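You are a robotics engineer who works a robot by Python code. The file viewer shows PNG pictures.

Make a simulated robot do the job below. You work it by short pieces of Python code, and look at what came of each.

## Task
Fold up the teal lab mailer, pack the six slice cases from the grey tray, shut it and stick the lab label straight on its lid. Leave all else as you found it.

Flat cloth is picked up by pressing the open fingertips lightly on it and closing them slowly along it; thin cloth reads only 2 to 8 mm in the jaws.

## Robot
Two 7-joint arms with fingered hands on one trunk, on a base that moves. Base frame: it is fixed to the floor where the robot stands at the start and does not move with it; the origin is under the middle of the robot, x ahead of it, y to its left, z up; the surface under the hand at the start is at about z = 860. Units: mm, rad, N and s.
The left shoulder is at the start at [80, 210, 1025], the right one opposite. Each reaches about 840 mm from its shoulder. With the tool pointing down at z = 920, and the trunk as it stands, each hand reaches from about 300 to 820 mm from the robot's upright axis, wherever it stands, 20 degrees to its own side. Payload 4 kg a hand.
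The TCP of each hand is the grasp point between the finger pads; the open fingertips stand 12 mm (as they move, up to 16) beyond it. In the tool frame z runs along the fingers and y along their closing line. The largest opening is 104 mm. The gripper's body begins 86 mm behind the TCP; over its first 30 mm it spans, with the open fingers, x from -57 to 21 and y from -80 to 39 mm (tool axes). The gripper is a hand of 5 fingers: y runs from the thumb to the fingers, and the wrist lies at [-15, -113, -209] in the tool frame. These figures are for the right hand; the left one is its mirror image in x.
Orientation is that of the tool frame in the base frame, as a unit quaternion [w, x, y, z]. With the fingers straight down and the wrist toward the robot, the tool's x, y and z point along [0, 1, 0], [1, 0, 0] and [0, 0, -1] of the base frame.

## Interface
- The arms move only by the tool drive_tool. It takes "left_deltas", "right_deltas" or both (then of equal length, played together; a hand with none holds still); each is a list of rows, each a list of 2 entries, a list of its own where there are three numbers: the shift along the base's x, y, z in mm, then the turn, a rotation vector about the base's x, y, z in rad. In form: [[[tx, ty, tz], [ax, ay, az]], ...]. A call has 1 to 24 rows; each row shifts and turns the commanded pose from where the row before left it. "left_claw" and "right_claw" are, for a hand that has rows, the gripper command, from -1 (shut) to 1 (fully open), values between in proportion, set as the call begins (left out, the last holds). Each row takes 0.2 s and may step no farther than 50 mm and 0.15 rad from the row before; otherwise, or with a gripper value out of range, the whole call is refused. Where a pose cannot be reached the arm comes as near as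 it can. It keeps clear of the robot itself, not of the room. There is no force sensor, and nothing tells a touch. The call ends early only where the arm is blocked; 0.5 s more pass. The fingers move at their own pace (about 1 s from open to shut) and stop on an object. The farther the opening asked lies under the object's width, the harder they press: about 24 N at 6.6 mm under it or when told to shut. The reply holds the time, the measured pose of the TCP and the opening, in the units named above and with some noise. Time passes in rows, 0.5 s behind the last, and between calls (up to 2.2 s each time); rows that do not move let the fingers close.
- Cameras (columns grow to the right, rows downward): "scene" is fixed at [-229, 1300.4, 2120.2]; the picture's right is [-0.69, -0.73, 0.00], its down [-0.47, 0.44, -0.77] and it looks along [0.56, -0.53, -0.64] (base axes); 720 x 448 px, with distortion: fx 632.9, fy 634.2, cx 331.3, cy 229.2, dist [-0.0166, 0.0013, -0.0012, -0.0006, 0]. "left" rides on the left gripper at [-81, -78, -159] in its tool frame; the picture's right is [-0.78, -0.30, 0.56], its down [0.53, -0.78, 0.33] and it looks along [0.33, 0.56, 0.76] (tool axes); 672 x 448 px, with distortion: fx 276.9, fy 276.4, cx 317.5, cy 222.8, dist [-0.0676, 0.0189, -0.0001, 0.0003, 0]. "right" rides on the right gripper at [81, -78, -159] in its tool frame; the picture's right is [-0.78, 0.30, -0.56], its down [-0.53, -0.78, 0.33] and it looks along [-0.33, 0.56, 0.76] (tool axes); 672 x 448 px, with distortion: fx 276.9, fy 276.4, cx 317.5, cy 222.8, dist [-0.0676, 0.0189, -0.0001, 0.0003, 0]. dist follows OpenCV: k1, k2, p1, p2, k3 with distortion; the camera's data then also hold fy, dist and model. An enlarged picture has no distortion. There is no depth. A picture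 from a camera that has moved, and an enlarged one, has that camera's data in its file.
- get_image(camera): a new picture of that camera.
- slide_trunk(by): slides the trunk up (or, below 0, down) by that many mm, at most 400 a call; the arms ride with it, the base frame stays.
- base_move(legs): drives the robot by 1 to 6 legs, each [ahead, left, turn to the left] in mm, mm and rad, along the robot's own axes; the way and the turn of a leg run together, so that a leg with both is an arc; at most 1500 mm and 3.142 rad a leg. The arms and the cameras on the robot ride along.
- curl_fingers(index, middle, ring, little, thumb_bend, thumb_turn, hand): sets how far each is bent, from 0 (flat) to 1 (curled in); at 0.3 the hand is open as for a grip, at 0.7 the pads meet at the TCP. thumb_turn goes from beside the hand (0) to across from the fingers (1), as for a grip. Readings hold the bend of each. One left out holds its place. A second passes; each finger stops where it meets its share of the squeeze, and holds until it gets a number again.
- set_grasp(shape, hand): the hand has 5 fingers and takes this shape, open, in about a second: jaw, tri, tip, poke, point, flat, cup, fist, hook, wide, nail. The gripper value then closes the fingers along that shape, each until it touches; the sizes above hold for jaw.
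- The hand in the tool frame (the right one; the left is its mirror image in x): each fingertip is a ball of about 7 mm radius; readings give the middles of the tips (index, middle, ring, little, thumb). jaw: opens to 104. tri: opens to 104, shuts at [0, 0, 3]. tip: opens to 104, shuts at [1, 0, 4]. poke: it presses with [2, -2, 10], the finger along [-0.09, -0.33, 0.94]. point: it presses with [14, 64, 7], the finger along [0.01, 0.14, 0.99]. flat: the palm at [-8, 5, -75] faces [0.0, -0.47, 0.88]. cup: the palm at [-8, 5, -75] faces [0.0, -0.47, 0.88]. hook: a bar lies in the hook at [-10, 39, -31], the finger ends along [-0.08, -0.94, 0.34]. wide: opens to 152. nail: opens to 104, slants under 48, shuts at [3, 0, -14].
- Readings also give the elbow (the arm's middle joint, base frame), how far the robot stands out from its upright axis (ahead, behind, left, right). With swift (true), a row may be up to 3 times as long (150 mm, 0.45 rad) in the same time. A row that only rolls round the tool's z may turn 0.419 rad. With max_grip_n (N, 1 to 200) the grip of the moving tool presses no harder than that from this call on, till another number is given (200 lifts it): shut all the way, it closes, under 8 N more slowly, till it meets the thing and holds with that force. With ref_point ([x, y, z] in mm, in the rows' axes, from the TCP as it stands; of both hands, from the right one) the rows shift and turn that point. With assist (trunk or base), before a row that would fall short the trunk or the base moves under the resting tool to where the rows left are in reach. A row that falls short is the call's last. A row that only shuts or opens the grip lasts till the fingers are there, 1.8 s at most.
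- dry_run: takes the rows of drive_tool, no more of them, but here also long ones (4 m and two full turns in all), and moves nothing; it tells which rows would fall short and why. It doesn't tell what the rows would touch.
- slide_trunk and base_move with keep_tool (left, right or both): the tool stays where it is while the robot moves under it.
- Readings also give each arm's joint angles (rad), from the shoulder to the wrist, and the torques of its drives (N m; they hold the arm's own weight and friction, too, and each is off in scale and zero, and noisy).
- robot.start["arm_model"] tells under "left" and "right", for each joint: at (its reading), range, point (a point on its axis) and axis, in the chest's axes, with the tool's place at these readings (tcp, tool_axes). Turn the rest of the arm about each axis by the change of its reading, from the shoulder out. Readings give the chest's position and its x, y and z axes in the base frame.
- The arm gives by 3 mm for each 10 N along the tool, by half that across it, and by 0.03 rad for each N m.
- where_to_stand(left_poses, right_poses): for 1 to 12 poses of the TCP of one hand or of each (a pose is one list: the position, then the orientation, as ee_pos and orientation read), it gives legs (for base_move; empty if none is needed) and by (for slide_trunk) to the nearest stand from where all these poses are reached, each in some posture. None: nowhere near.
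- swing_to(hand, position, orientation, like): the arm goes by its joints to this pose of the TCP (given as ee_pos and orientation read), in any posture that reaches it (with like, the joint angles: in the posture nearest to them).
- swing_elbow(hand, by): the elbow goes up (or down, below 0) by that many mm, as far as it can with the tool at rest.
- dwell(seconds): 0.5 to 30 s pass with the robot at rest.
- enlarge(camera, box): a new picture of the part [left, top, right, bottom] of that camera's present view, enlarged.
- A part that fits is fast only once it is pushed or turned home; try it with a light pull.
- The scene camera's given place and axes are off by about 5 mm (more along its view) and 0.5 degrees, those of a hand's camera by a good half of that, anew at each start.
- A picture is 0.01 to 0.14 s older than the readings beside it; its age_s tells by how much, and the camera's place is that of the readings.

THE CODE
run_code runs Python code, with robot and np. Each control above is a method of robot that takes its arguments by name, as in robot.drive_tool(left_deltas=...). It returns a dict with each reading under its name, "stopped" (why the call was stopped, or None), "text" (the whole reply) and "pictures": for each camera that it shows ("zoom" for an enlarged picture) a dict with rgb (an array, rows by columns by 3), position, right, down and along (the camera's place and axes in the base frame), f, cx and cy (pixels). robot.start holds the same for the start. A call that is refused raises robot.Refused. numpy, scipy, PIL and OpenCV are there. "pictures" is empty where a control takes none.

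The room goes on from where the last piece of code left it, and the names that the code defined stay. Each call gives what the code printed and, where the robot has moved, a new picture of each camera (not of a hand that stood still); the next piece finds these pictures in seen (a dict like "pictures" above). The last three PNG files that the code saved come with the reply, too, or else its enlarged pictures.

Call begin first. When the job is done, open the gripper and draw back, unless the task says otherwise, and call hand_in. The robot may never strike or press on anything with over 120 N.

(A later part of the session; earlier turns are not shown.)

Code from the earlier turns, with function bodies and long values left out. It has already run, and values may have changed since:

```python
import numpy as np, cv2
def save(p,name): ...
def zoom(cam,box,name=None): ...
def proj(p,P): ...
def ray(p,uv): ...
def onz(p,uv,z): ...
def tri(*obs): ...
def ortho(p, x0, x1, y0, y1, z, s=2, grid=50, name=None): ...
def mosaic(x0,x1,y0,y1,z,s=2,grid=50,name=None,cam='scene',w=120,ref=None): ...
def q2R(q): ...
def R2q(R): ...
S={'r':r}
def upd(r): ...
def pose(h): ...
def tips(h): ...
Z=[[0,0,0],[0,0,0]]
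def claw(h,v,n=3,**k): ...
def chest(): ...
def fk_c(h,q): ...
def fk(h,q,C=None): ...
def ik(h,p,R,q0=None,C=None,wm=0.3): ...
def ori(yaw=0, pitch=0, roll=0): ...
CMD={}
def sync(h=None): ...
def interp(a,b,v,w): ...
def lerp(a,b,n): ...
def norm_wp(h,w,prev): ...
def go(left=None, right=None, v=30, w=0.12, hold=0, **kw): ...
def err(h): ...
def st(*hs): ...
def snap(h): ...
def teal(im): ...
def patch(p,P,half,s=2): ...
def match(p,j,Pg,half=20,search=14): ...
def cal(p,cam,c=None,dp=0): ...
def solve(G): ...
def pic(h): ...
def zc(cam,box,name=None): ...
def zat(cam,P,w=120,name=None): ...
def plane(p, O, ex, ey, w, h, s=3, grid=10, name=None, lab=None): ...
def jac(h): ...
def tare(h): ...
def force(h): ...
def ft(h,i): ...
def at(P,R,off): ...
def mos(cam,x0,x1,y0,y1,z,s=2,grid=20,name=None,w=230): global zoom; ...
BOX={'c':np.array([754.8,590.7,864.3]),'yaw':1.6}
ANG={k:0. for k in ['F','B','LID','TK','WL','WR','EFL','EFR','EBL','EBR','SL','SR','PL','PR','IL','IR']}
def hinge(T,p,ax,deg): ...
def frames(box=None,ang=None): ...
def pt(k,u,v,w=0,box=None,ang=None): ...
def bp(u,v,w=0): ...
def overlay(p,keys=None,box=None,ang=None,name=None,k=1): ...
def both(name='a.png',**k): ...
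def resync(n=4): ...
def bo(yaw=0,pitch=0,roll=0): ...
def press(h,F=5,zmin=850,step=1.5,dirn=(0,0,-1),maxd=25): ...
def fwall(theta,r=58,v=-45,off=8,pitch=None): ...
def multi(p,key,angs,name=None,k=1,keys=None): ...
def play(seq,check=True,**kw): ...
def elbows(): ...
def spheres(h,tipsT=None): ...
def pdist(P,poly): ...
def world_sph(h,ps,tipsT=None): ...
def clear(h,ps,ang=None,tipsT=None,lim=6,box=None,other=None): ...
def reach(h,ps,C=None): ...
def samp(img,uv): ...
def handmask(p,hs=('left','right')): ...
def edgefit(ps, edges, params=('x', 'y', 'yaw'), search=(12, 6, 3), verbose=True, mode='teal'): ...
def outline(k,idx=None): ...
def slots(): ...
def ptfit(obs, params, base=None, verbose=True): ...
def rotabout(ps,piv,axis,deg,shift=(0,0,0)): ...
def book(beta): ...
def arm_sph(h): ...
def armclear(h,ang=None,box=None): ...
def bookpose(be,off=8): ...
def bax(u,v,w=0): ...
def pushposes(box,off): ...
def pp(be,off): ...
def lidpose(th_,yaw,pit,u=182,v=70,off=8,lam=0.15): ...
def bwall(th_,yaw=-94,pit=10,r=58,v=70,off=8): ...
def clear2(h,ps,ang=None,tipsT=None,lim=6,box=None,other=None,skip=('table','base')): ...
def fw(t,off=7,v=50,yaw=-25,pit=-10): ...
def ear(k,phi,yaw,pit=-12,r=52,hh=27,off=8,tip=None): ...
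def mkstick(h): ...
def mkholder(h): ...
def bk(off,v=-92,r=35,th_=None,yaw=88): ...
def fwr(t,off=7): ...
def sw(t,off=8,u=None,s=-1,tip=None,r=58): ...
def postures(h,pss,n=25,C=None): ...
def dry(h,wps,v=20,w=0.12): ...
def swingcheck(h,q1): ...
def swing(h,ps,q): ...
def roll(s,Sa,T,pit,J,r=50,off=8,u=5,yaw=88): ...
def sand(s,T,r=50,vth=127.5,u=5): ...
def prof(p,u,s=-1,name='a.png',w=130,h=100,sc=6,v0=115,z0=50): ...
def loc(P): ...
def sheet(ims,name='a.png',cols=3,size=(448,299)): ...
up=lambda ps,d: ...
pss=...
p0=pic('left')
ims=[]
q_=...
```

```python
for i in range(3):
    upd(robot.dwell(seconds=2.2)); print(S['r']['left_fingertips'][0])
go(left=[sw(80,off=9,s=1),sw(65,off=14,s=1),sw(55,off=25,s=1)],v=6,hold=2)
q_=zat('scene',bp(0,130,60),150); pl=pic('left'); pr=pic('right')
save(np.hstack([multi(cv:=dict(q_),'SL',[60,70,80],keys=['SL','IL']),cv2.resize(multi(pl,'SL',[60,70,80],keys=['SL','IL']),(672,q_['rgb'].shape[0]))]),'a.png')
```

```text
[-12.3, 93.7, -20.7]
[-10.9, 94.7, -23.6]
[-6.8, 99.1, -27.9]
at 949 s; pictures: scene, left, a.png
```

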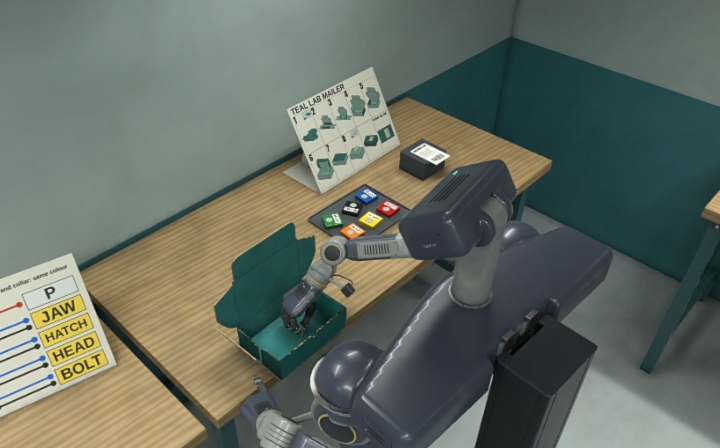

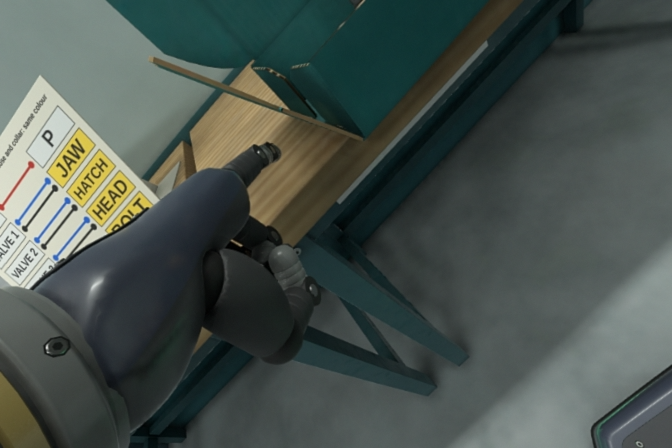

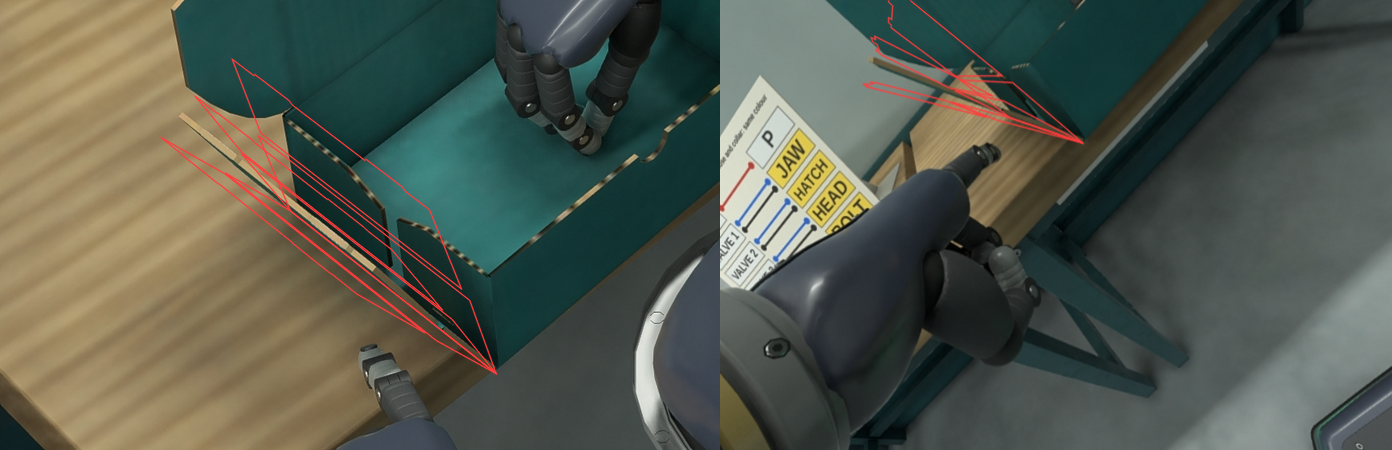

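```python
ANG['SL']=65
go(left=[sw(55,off=35,s=1,u=-125)],v=12)
go(left=[(np.array([440,900,900.]),CMD['left'][1])],v=25)
upd(robot.drive_tool(left_deltas=[Z],max_grip_n=200))
upd(robot.set_grasp(shape='jaw',hand='left')); upd(robot.dwell(seconds=2)); claw('left',60/52-1,6)
J=np.array(S['r']['left_fingertips']); print(J, S['r']['left_gripper_width'] if 'left_gripper_width' in S['r'] else '')
RP=[(65,0,38),(72,2,35),(80,6,32),(88,16,28),(91,30,22),(91,45,16),(91,60,10),(91,75,5),(91,90,0)]
rp=[roll(1,*x,J) for x in RP]
for (p_,a_),x in zip(rp,RP): print(x,p_[0],clear2('left',p_,ang=a_,tipsT=J,lim=4))
pre=roll(1,65,0,38,J,off=40)[0]
out=postures('left',[pre]+[r_[0] for r_ in rp]+[sand(1,150)[0]])
```

```text
[[ -5.8  36.3   4.2]
 [ 10.6  36.7   4.3]
 [ 26.7  39.    0.6]
 [ 42.1  39.5 -11.5]
 [ -0.4 -36.9   3.6]] 60.1
(65, 0, 38) [605.2 843.1 957.4] {'IL/mid2': -6}
(72, 2, 35) [606.3 828.1 966.5] {'IL/mid2': -4}
(80, 6, 32) [607.8 808.2 974.4] {'IL/mid2': -1}
(88, 16, 28) [609.8 782.  978.9] {'IL/idxT': 0}
(91, 30, 22) [611.2 763.9 979. ] {'IL/idxT': 0}
(91, 45, 16) [612.1 752.4 976. ] {'IL/idxT': 0}
(91, 60, 10) [612.8 742.7 970.2] {'IL/idxT': 0}
(91, 75, 5) [613.4 735.3 961.5] {'IL/midT': 0}
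(91, 90, 0) [613.7 730.9 951.4] {'IL/midT': 0}
0.57 [1.0, 1.03, -1.52, 0.88, -0.7, 1.44, 1.3] elbow [ 303.4 1093.5 1118.7] -> [ 387.3 1037.8 1138.9]
0.44 [0.95, 0.87, -1.14, 0.88, -1.05, 1.56, 1.4] elbow [ 296.2 1059.9 1074.3] -> [ 387.3 1037.8 1138.9]
0.40 [0.92, 0.83, -1.02, 0.88, 1.99, -1.61, -1.72] elbow [ 296.7 1047.9 1063.7] -> [ 371.7 1018.4 1098.9]
0.05 [0.15, 1.4, 2.35, 0.88, 1.93, 1.96, 0.59] elbow [ 476.1  897.9 1237.8] -> [ 412.4  680.7 1245.8]
at 957 s; pictures: scene, left
```

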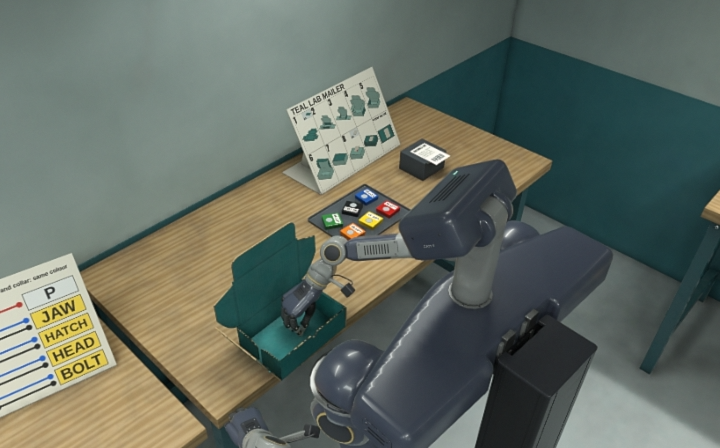

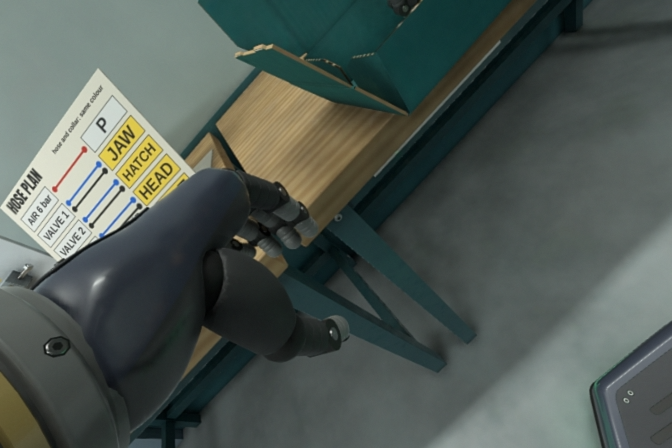

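```python
st('left')
w1=(np.array([500,930,1000.]),bo(-30,25)); w2=(np.array([580,900,990.]),bo(-70,35))
dry('left',[w1,w2,pre]+[r_[0] for r_ in rp])
swingcheck('left',out[0][1][0]); print(pre[0], clear2('left',pre,ang={'SL':65},tipsT=J,lim=40))
```

```text
left pos [439.5 900.4 900. ] err [-0.5  0.4  0. ] [0.1 0.4 0.3] w 60.1 q [ 0.3 -0.5  0.3  2.2  0.8 -1.1 -0.9]
every row is in reach
(440,899,901|xmax 495 zmin 881) (521,917,910|xmax 568 zmin 885) (598,931,938|xmax 638 zmin 908) (666,936,986|xmax 702 zmin 950) (718,925,1045|xmax 748 zmin 1002) (751,894,1100|xmax 773 zmin 1003) (760,848,1134|xmax 779 zmin 1001) (748,802,1130|xmax 769 zmin 995) (718,777,1085|xmax 745 zmin 987) (669,797,1012|xmax 709 zmin 973) (602,871,943|xmax 654 zmin 910)
[602.9 872.  943.8] {'IL/mid2': 26}
at 957 s; pictures: scene
```

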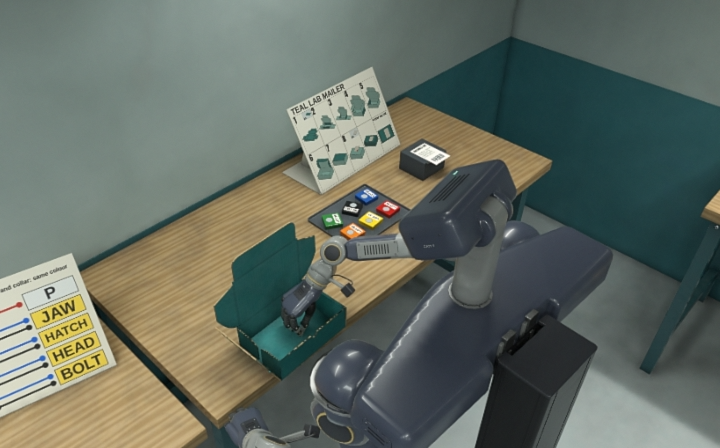

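```python
go(left=[w1,w2,pre],v=25,hold=1); st('left'); elbows(); print(armclear('left'))
dry('left',[r_[0] for r_ in rp]+[sand(1,T)[0] for T in (103,115,130,145,156)])
both('a.png')
```

```text
left pos [601.9 872.5 941.2] err [-1.   0.5 -2.6] [-0.1 -0.2 -0.2] w 60.1 q [ 0.4  0.7  0.1  0.9  1.2 -2.  -1.7]
elbows [332.7, 940.6, 1024.0] [398.4, 294.6, 1138.4]
[(173, 'IL'), (213, 'PL')]
every row is in reach
at 961 s; pictures: scene, left, a.png
```

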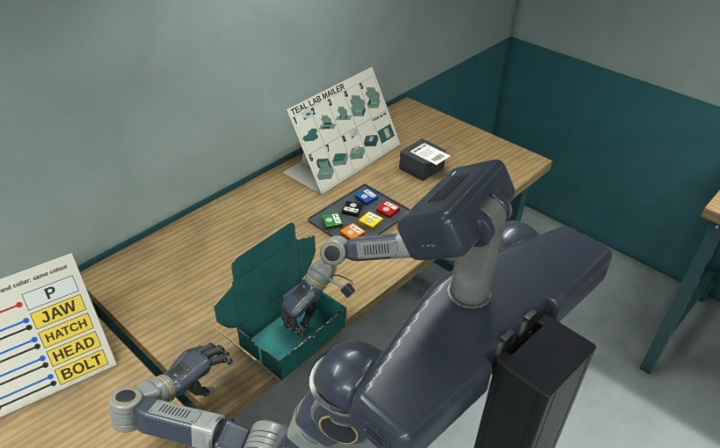

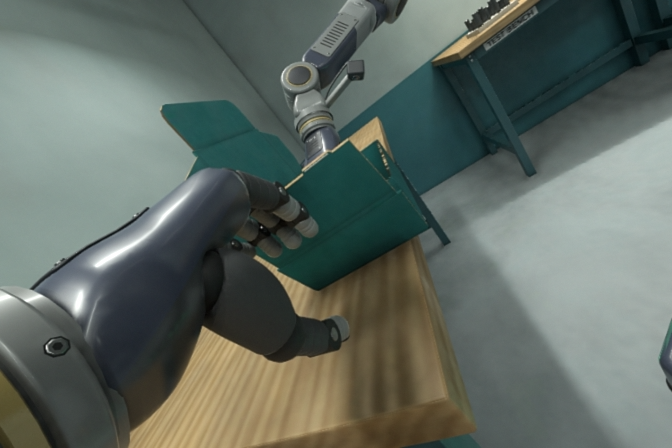

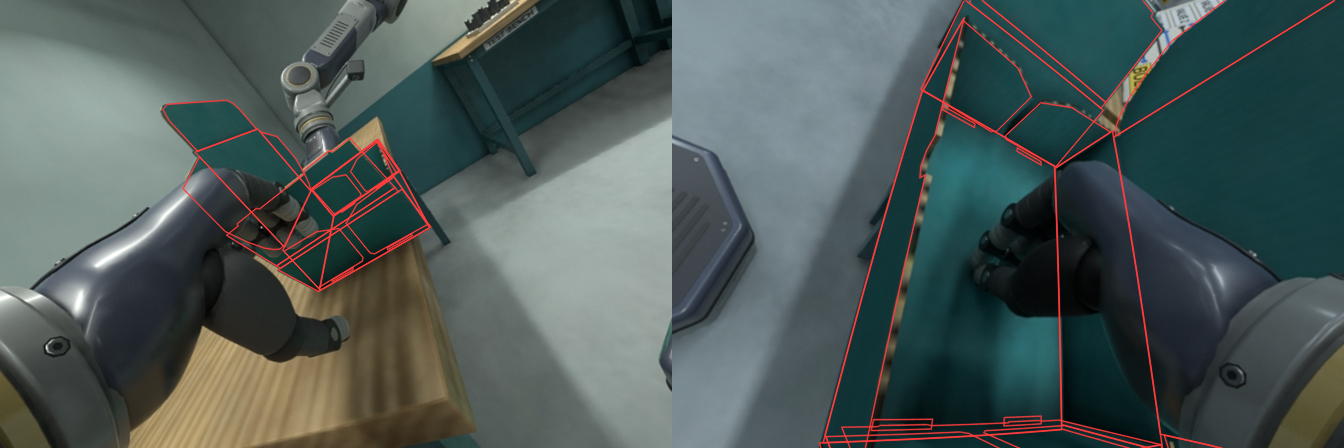

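```python
upd(robot.swing_elbow(hand='left',by=90)); st('left'); elbows()
ims=[]
for grp in ([0,1,2,3],[4,5,6]):
    go(left=[rp[i][0] for i in grp],v=6,hold=1)
    a_=rp[grp[-1]][1]
    print(loc(tips('left')[1]),err('left'))
    q_=zat('scene',bp(0,100,70),150); ims+= [overlay(q_,keys=['SL','IL','base'],ang=a_),overlay(pic('left'),keys=['SL','IL','F'],ang=a_),overlay(pic('right'),keys=['SL','IL','F'],ang=a_)]
sheet(ims,'a.png',cols=3,size=(600,400))
```

```text
left pos [602.5 872.9 942.4] err [-0.4  0.9 -1.4] [ 0.  -0.2  0.1] w 60.1 q [ 1.   1.  -1.5  0.9  2.4 -1.4 -1.8]
elbows [301.4, 1096.4, 1111.5] [398.4, 294.6, 1138.4]
[  5.6 117.  128. ] (array([ 0.5,  1.1, -0.8]), array([0.1, 0.2, 0. ]))
[  4.4  74.1 109.8] (array([-0.5,  0. ,  0.9]), array([-0.1, -0. , -0.1]))
at 970 s; pictures: scene, left, a.png
```

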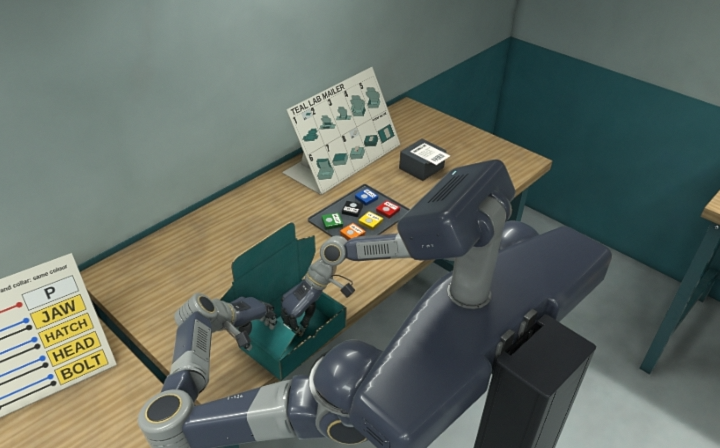

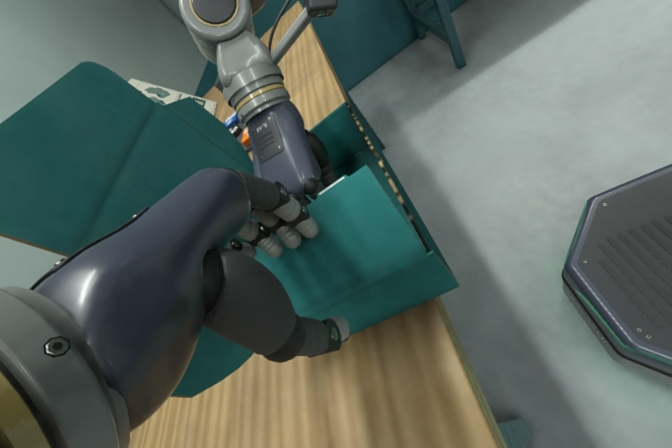

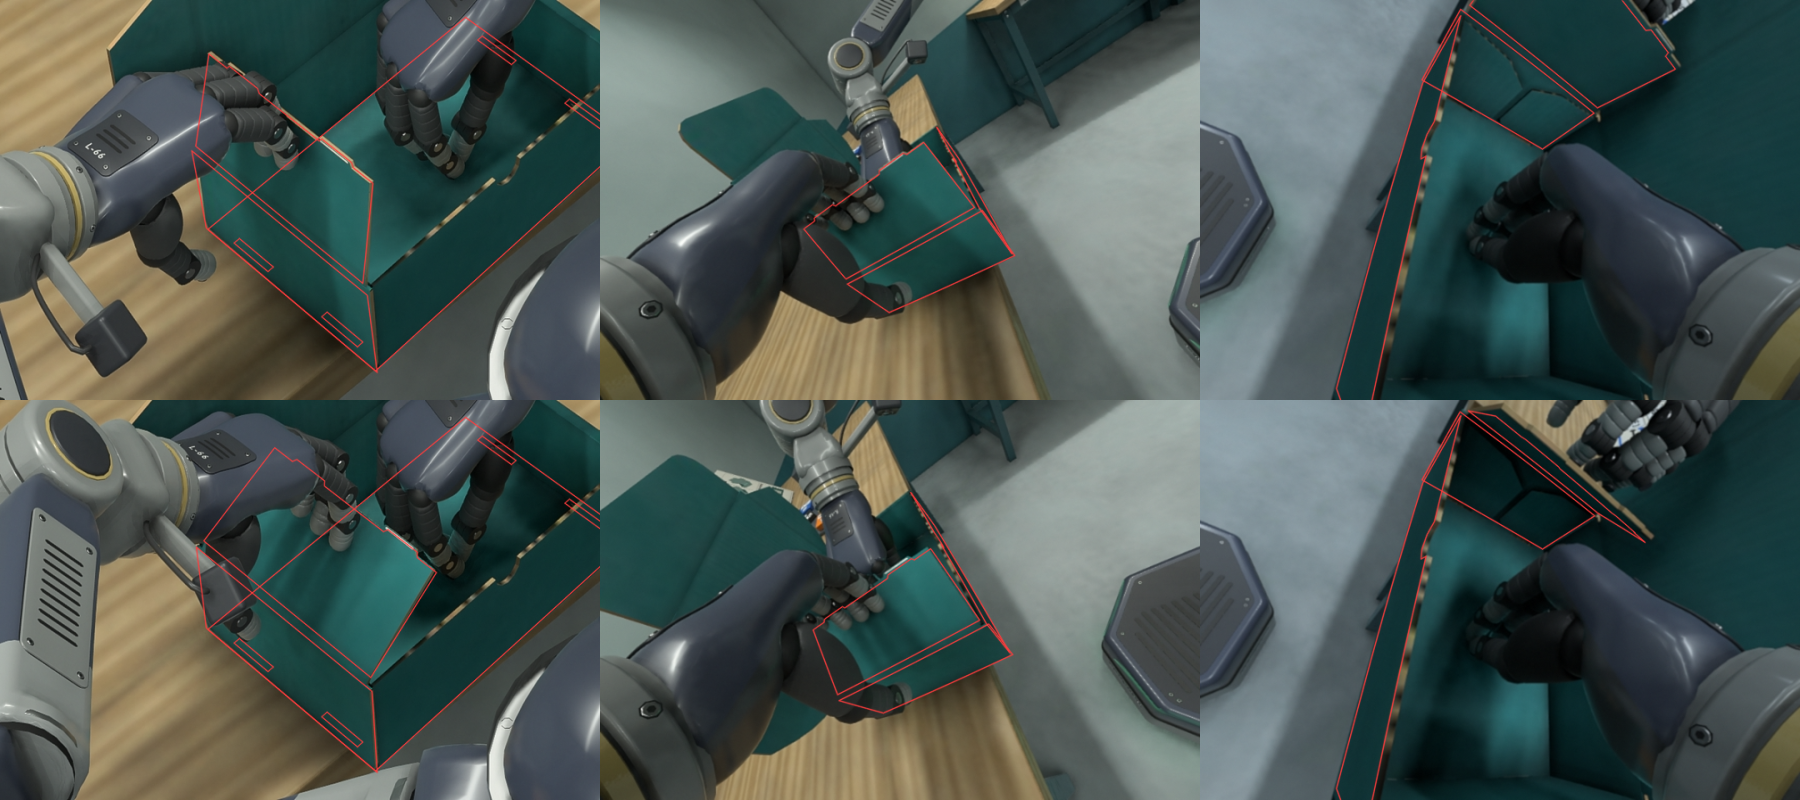

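```python
for T in (103,115,130,145,156): print(T,sand(1,T)[1],loc(sand(1,T)[0][0]))
go(left=[rp[7][0],rp[8][0]],v=5,hold=1)
p103,w103,a_=sand(1,103)
go(left=[p103],v=4,hold=2,left_claw=w103/52-1,max_grip_n=10)
print(loc(tips('left')[1]),loc(tips('left')[4]),err('left'))
q_=zat('scene',bp(0,100,70),150); ims= [overlay(q_,keys=['SL','IL','base'],ang=a_),zat('left',bp(-75,80,70),200),overlay(pic('right'),keys=['SL','IL','F'],ang=a_)]
sheet(ims,'a.png',cols=3,size=(600,400))
```

```text
103 49.605064693553274 [-5.5 95.2 76.6]
115 48.17837984354195 [-5.5 95.9 65.6]
130 43.33552364917949 [-5.5 98.3 52.7]
145 35.431198351727744 [ -5.5 102.3  41.6]
156 28.00315521970049 [ -5.5 106.   34.9]
[ 4.9 66.2 71.8] [ -6.4 130.2  73.1] (array([-1.2,  1.8, -1.3]), array([-0.3,  0.1, -0.1]))
at 973 s; pictures: scene, left, a.png
```

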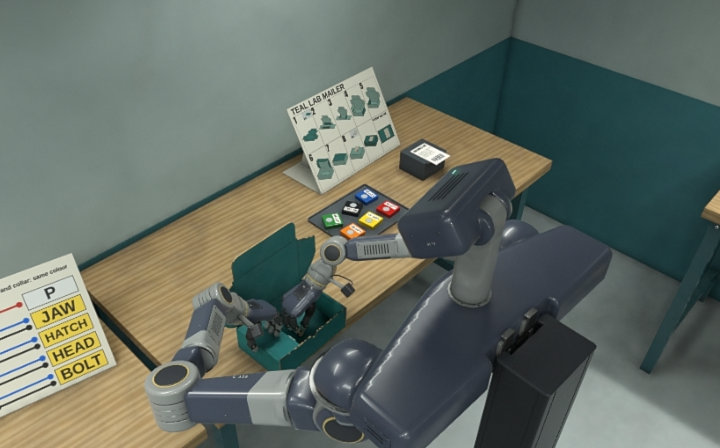

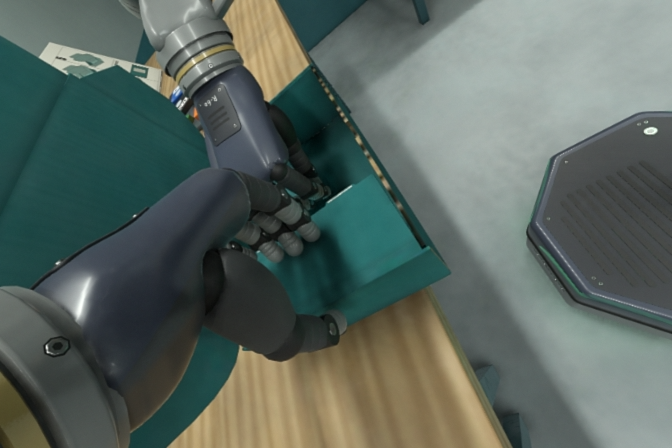

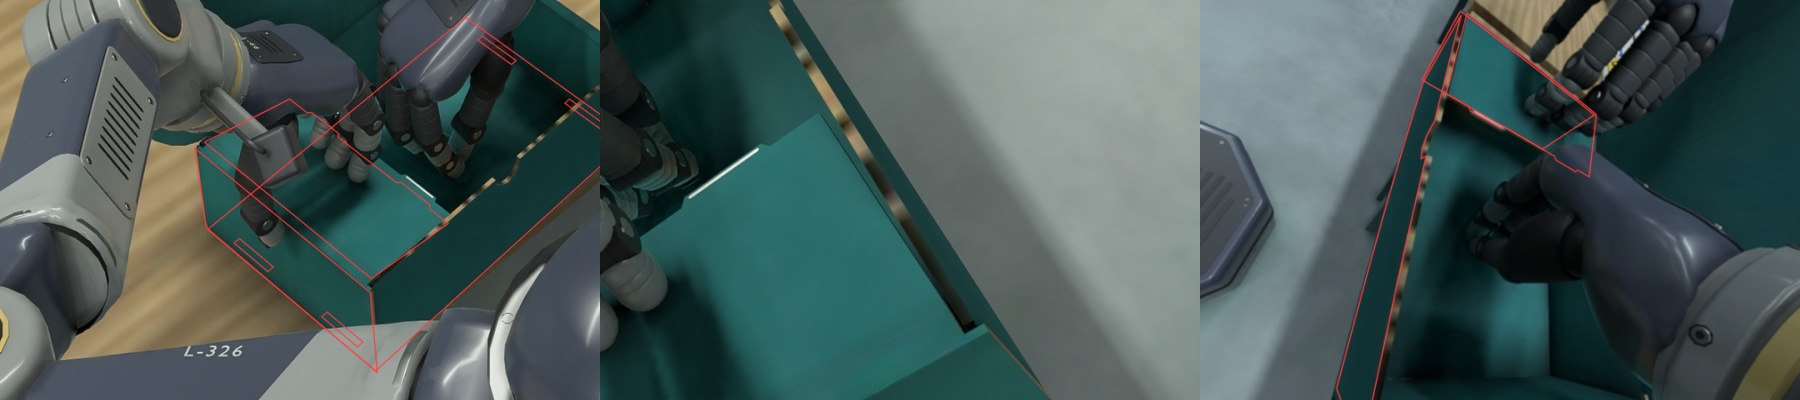

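```python
for T in (115,123,130,138,145,151,156):
    p_,w_,a_=sand(1,T)
    go(left=[p_],v=4,hold=1,left_claw=w_/52-1,max_grip_n=10)
    print(T,round(w_,1),S['r']['left_gripper_width'],loc(tips('left')[1]),loc(tips('left')[4]),err('left')[0])
q_=zat('scene',bp(0,100,70),150); ims= [overlay(q_,keys=['SL','IL','base'],ang=a_),zat('left',bp(-40,90,10),200),zat('right',bp(0,100,10),200)]
sheet(ims,'a.png',cols=3,size=(600,400))
```

```text
115 48.2 48.5 [ 6.9 67.  61.4] [ -4.2 130.   61.7] [ 0.8  2.1 -0.7]
123 46.0 46.3 [ 4.7 66.7 54.8] [ -6.4 127.7  55.1] [-0.8  0.  -0.2]
130 43.3 43.7 [ 4.8 70.1 48.9] [ -5.1 128.2  49.6] [-0.   0.7  0.2]
138 39.5 39.3 [ 5.6 73.  43.6] [ -5.6 129.2  44.2] [-0.2  0.2  1.3]
145 35.4 35.7 [ 3.7 78.4 37.8] [ -6.4 129.2  39.3] [-1.   0.8  0.3]
151 31.5 29.2 [ 6.7 85.1 33.5] [ -4.4 124.9  34.1] [ 0.6  2.3 -1.1]
156 28.0 28.8 [ 5.3 84.3 31. ] [ -6.1 127.7  32.4] [-0.4 -0.3 -0.7]
at 980 s; pictures: scene, left, a.png
```

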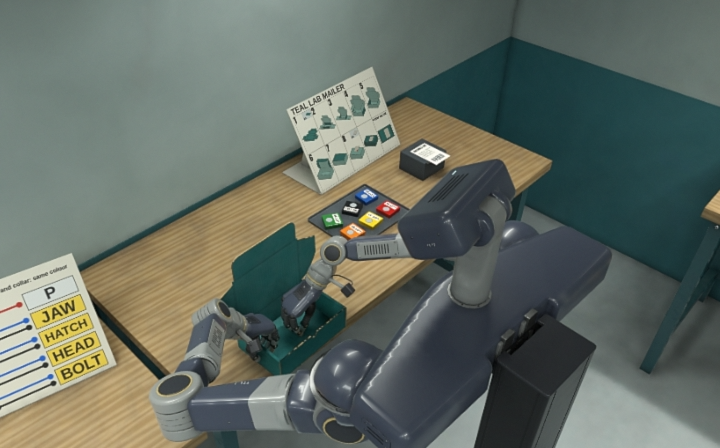

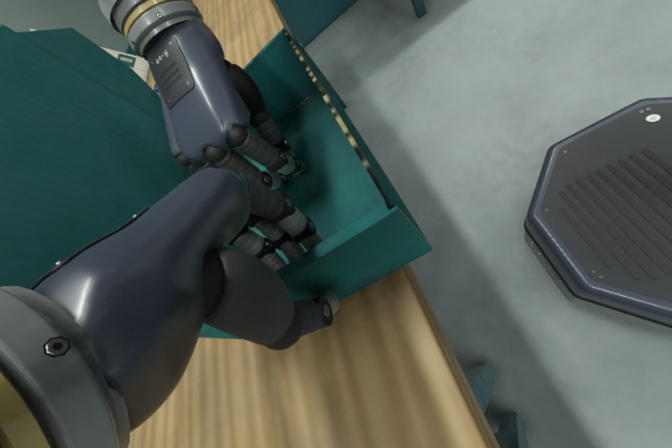

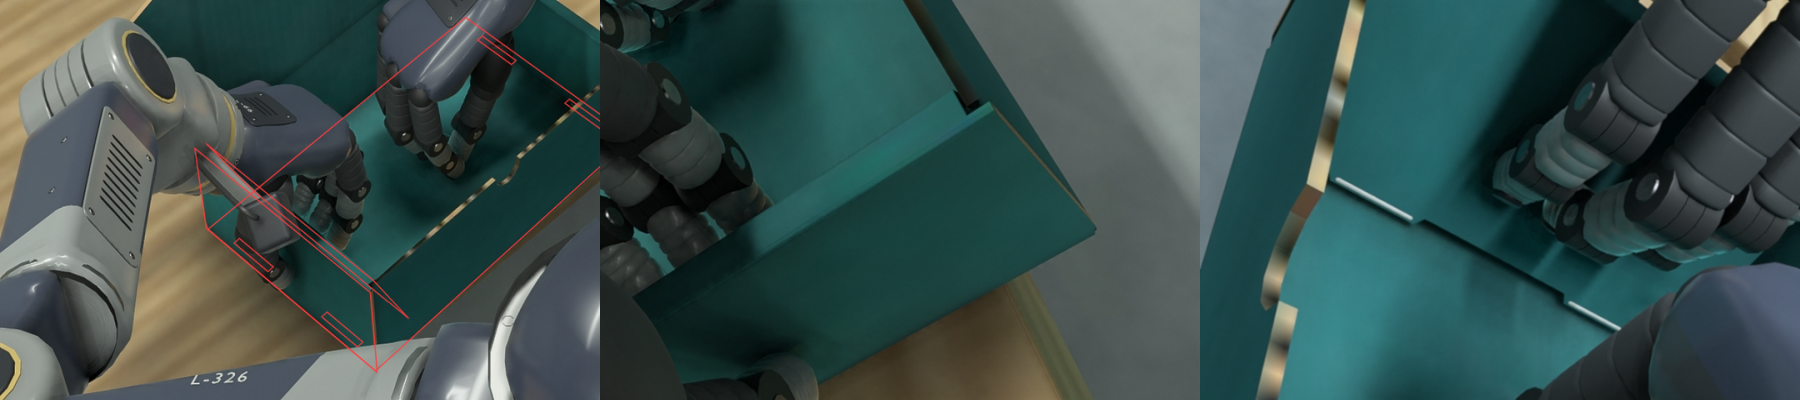

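```python
go(left=[(bp(-5,104.5,27),bo(-90,-3))],v=4,hold=1,left_claw=36/52-1,max_grip_n=10)
go(left=[(bp(-5,104.5,17),bo(-90,-6))],v=4,hold=2)
print(S['r']['left_gripper_width'],[loc(t) for t in tips('left')],err('left')[0])
ims=[zat('right',bp(0,100,10),200)]
claw('left',-1,2,max_grip_n=200)
print(S['r']['left_gripper_width'])
for v_,z_,pi_ in ((109,18,-3),(111,19,2),(113,20,7)):
    go(left=[(bp(-5,v_,z_),bo(-90,pi_))],v=3,w=0.04,hold=2)
    print(v_,S['r']['left_gripper_width'],loc(tips('left')[1]),loc(tips('left')[4]),err('left')[0])
    ims.append(zat('right',bp(0,100,10),200))
sheet(ims,'a.png',cols=2,size=(672,448))
```

```text
35.7 [array([-10.4,  81.8,  11.6]), array([ 5. , 81.6, 11.8]), array([22.7, 80. , 15.7]), array([37.7, 78.2, 27.1]), array([ -6.3, 132.2,  17.1])] [-0.5  1.4  0.7]
22.3
109 15.0 [  5.5 101.1  12.7] [ -4.9 122.9  14.9] [-0.8  5.8 -2.3]
111 11.4 [  5.5 101.8  11.3] [ -3.8 121.7  13. ] [ 0.7  3.8 -5.1]
113 10.8 [  4.9 102.5  14.2] [ -5.5 122.3  14.4] [-0.9  2.3 -4.1]
at 988 s; pictures: scene, left, a.png
```

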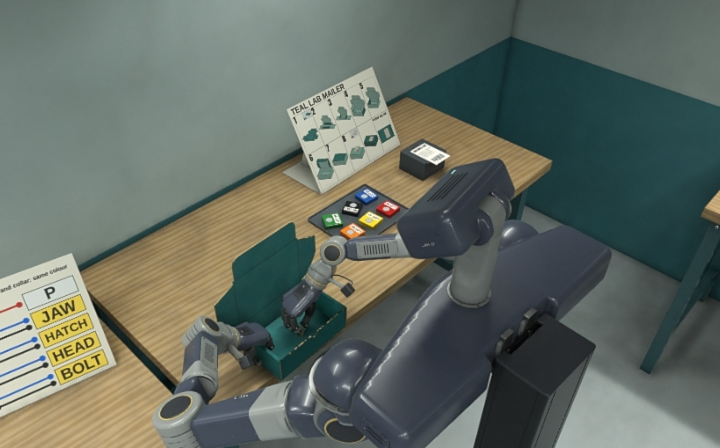

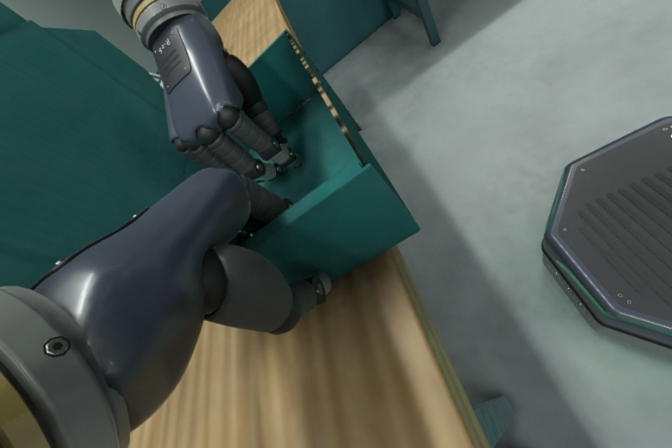

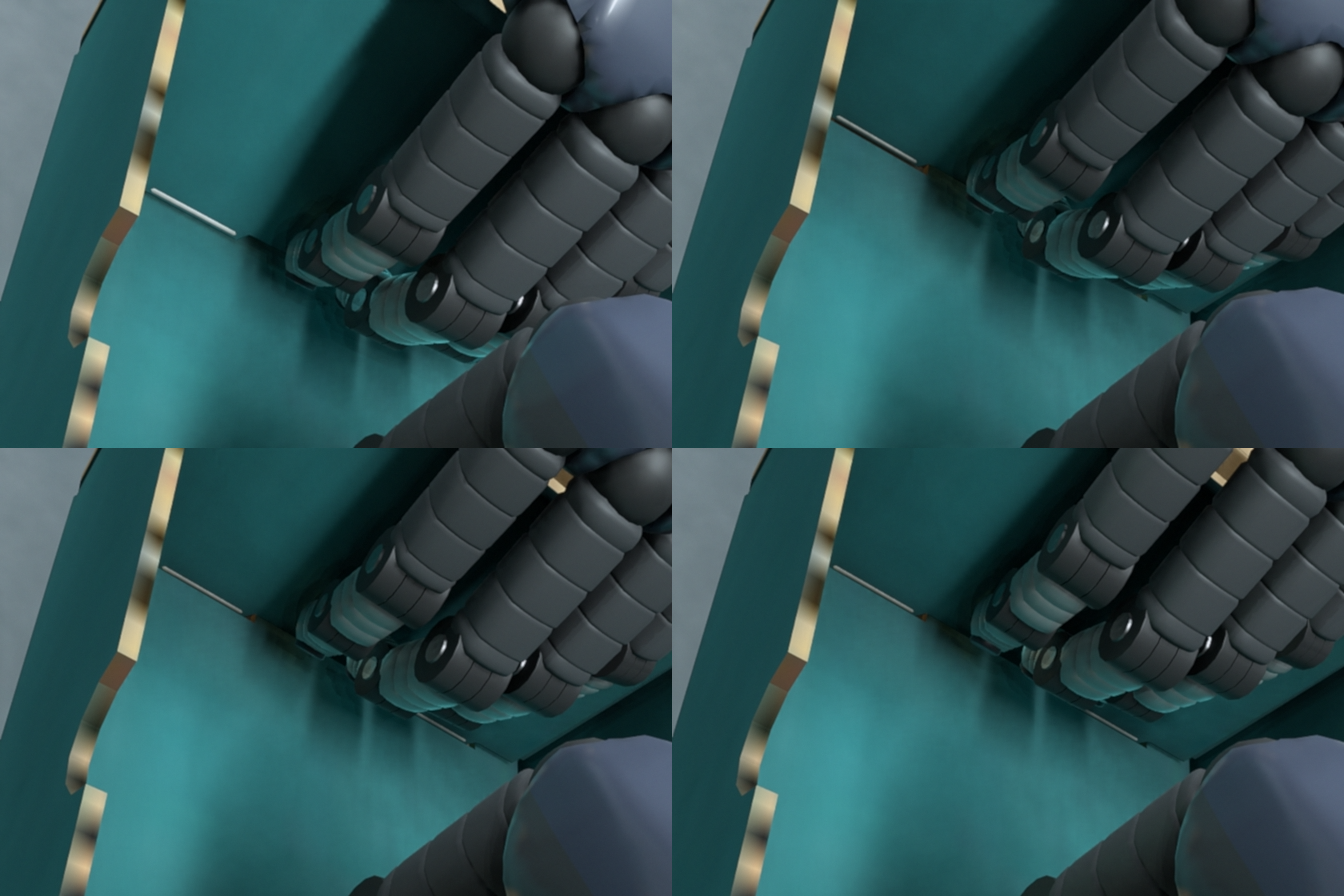

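```python
ims=[zat('right',bp(-40,110,2),70)]
go(left=[(bp(-5,114,21),bo(-90,9))],v=3,w=0.04,hold=4)
print(S['r']['left_gripper_width'],loc(tips('left')[1]),loc(tips('left')[4]),err('left')[0])
ims.append(zat('right',bp(-40,110,2),70))
ims.append(zat('left',bp(-40,-110,2),50))
ims.append(zat('right',bp(-40,-110,2),110))
sheet(ims,'a.png',cols=2,size=(672,448))
```

```text
11.6 [  5.1 101.7  17. ] [ -4.8 121.   14.3] [-0.2  0.2 -3.5]
at 990 s; pictures: scene, a.png
```

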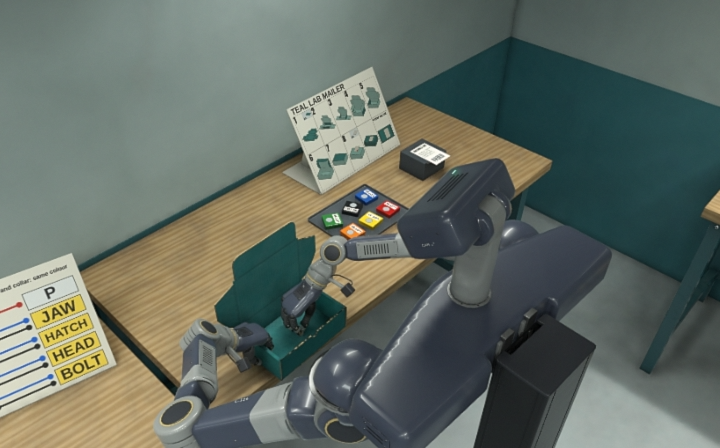

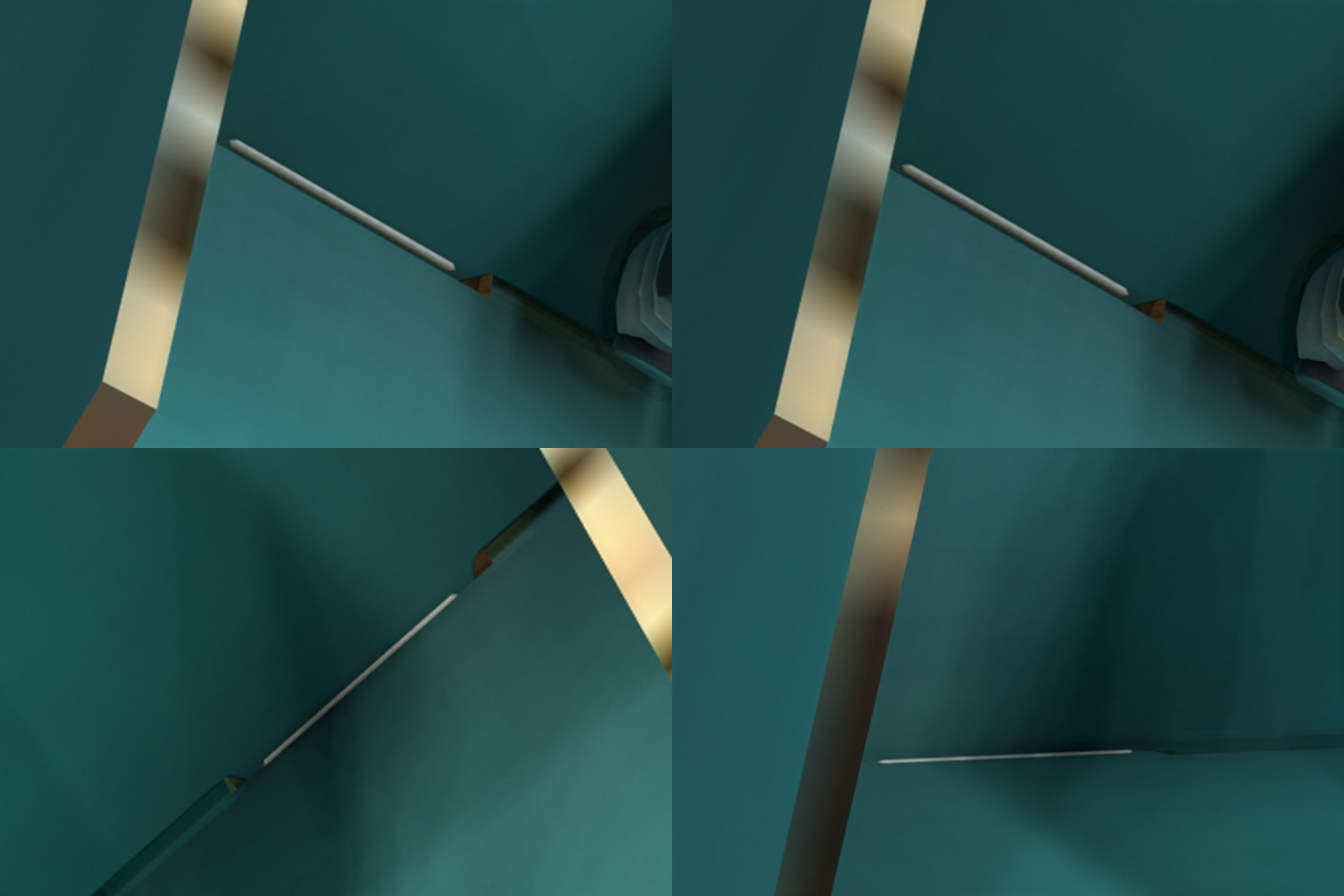

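```python
go(left=[(bp(-5,113,20),bo(-90,5))],v=3,w=0.04,hold=3)
print(S['r']['left_gripper_width'])
ims=[]
claw('left',22/52-1,4); print(S['r']['left_gripper_width']); ims.append(zat('right',bp(-40,110,2),70))
claw('left',45/52-1,4); print(S['r']['left_gripper_width']); ims.append(zat('right',bp(-40,110,2),70))
go(left=[(bp(-5,113,60),bo(-90,3)),(bp(-5,113,125),bo(-90,0))],v=10,hold=2)
ims.append(zat('right',bp(-40,110,2),70)); ims.append(zat('right',bp(40,110,2),70))
sheet(ims,'a.png',cols=2,size=(672,448))
```

```text
11.5
20.3
43.7
at 997 s; pictures: scene, left, a.png
```

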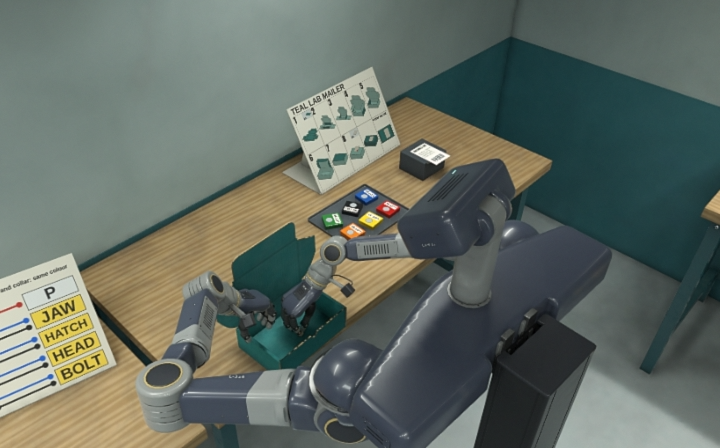

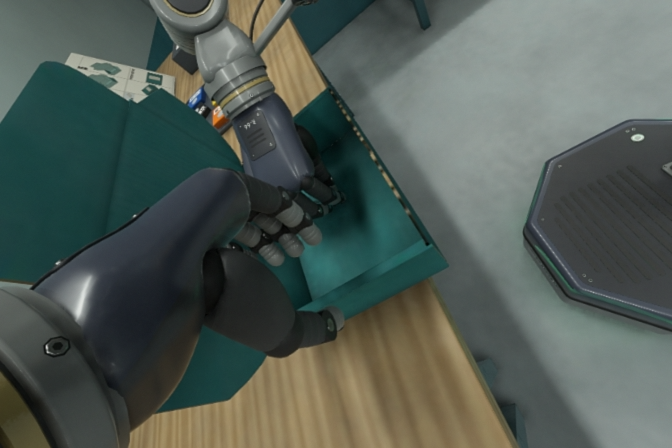

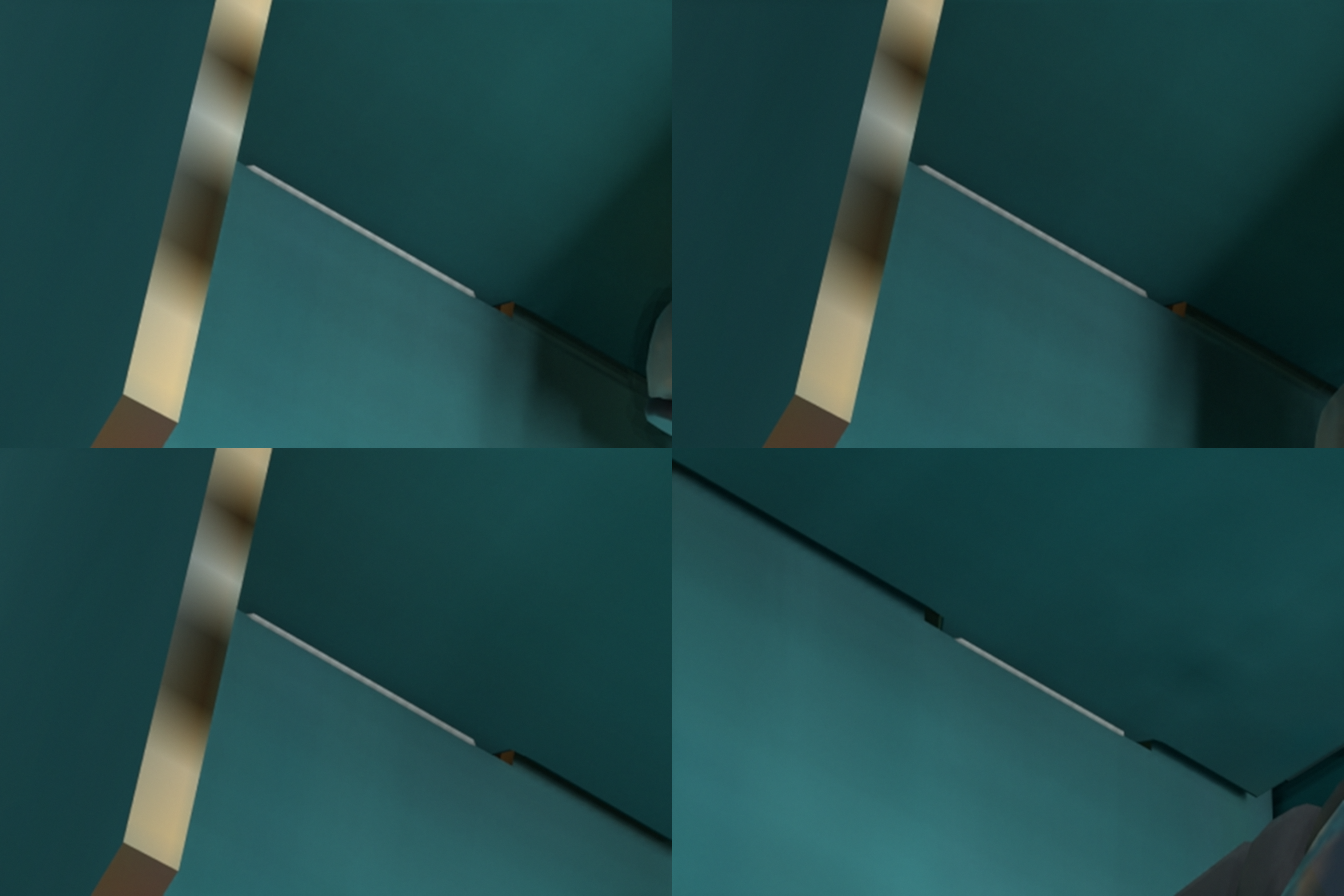

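```python
ANG.update(SL=90,PL=90,IL=90)
claw('left',-1,8,max_grip_n=10); print(S['r']['left_fingertips'])
pr=pic('right'); pl=pic('left')
b,a=ptfit([],[]) if False else (None,None)
save(np.hstack([overlay(pl,keys=['SL','PL','F','base']),overlay(pr,keys=['IL','PL','F','base'])]),'a.png')
```

```text
[[-6.1, 4.3, 4.4], [11.0, 4.5, 2.6], [26.7, 2.7, -0.5], [42.3, 6.2, -11.8], [0.6, -3.9, 1.9]]
at 1000 s; pictures: scene, left, a.png
```

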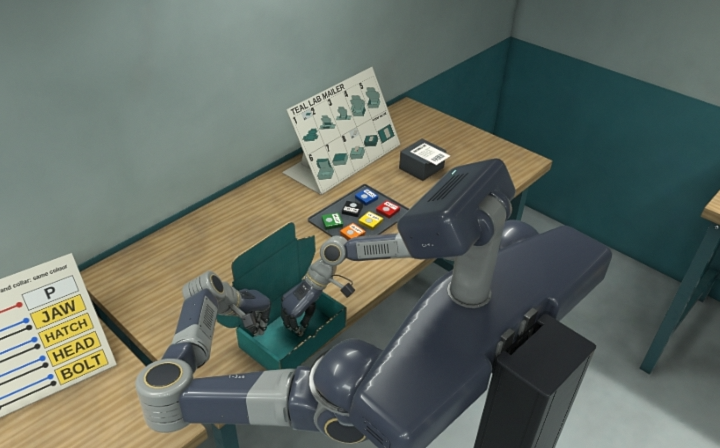

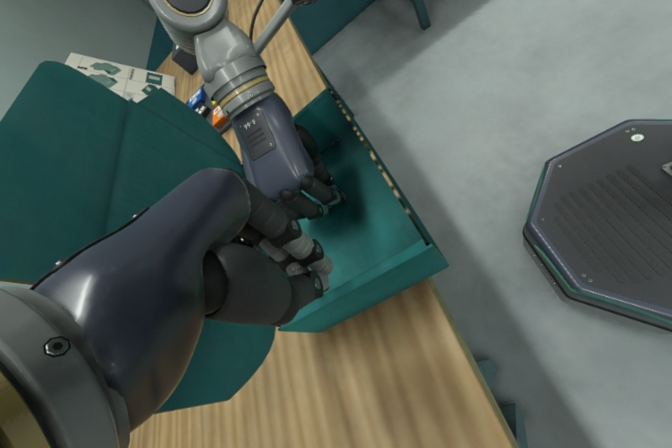

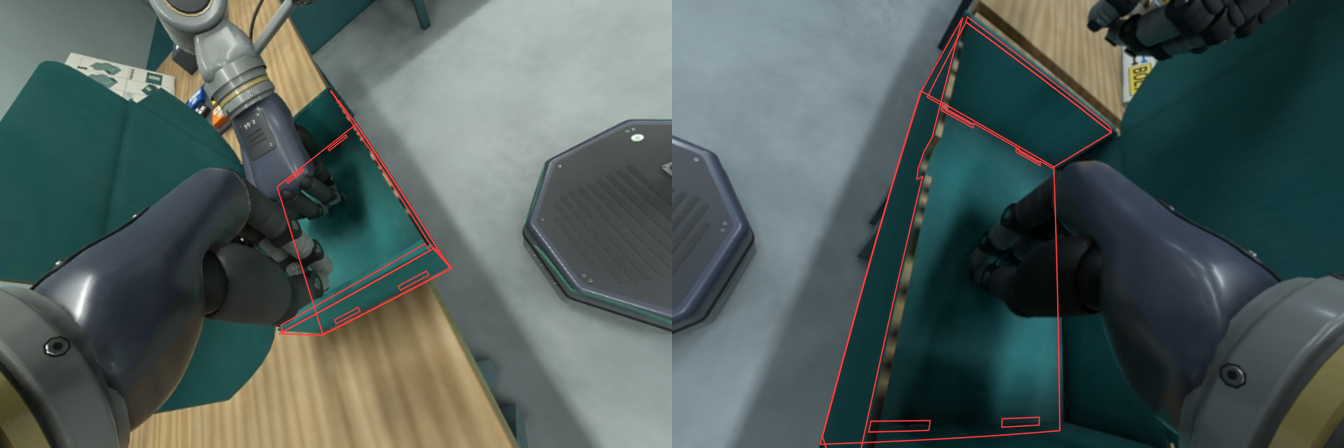

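```python
E=[('SL',(-78.5,118.5),(78.5,118.5)),('SL',(-78.5,190.5),(-78.5,118.5)),('SL',(78.5,118.5),(78.5,190.5)),('F',(-77,-110),(-77,110))]
b,a=edgefit([pl,pr,zat('scene',bp(0,60,30),200)],E,search=(8,4,3))
BOX.update(b)
ims=[zat('right',bp(-40,110,2),70)]
go(left=[(bp(-5,115.5,95),bo(-90,0))],v=10); go(left=[(bp(-5,115.5,86),bo(-90,0))],v=4)
press('left',7,step=1.5,maxd=10); upd(robot.dwell(seconds=3))
ims.append(zat('right',bp(-40,110,2),70)); ims.append(zat('right',bp(0,115,72),150))
go(left=[(bp(-5,115.5,110),bo(-90,0))],v=6,hold=1)
ims.append(zat('right',bp(-40,110,2),70))
sheet(ims,'a.png',cols=2,size=(672,448))
```

```text
fit [102, 55, 77] med 0.87 [627.6 631.8 863.5] 4.11 {}
left press 9.0 cmd [614.3 746.6 940.5] F [  1.2   0.6 -10.3] tips z [941.9 942.7 946.3 957.6 944. ]
at 1009 s; pictures: scene, left, a.png
```

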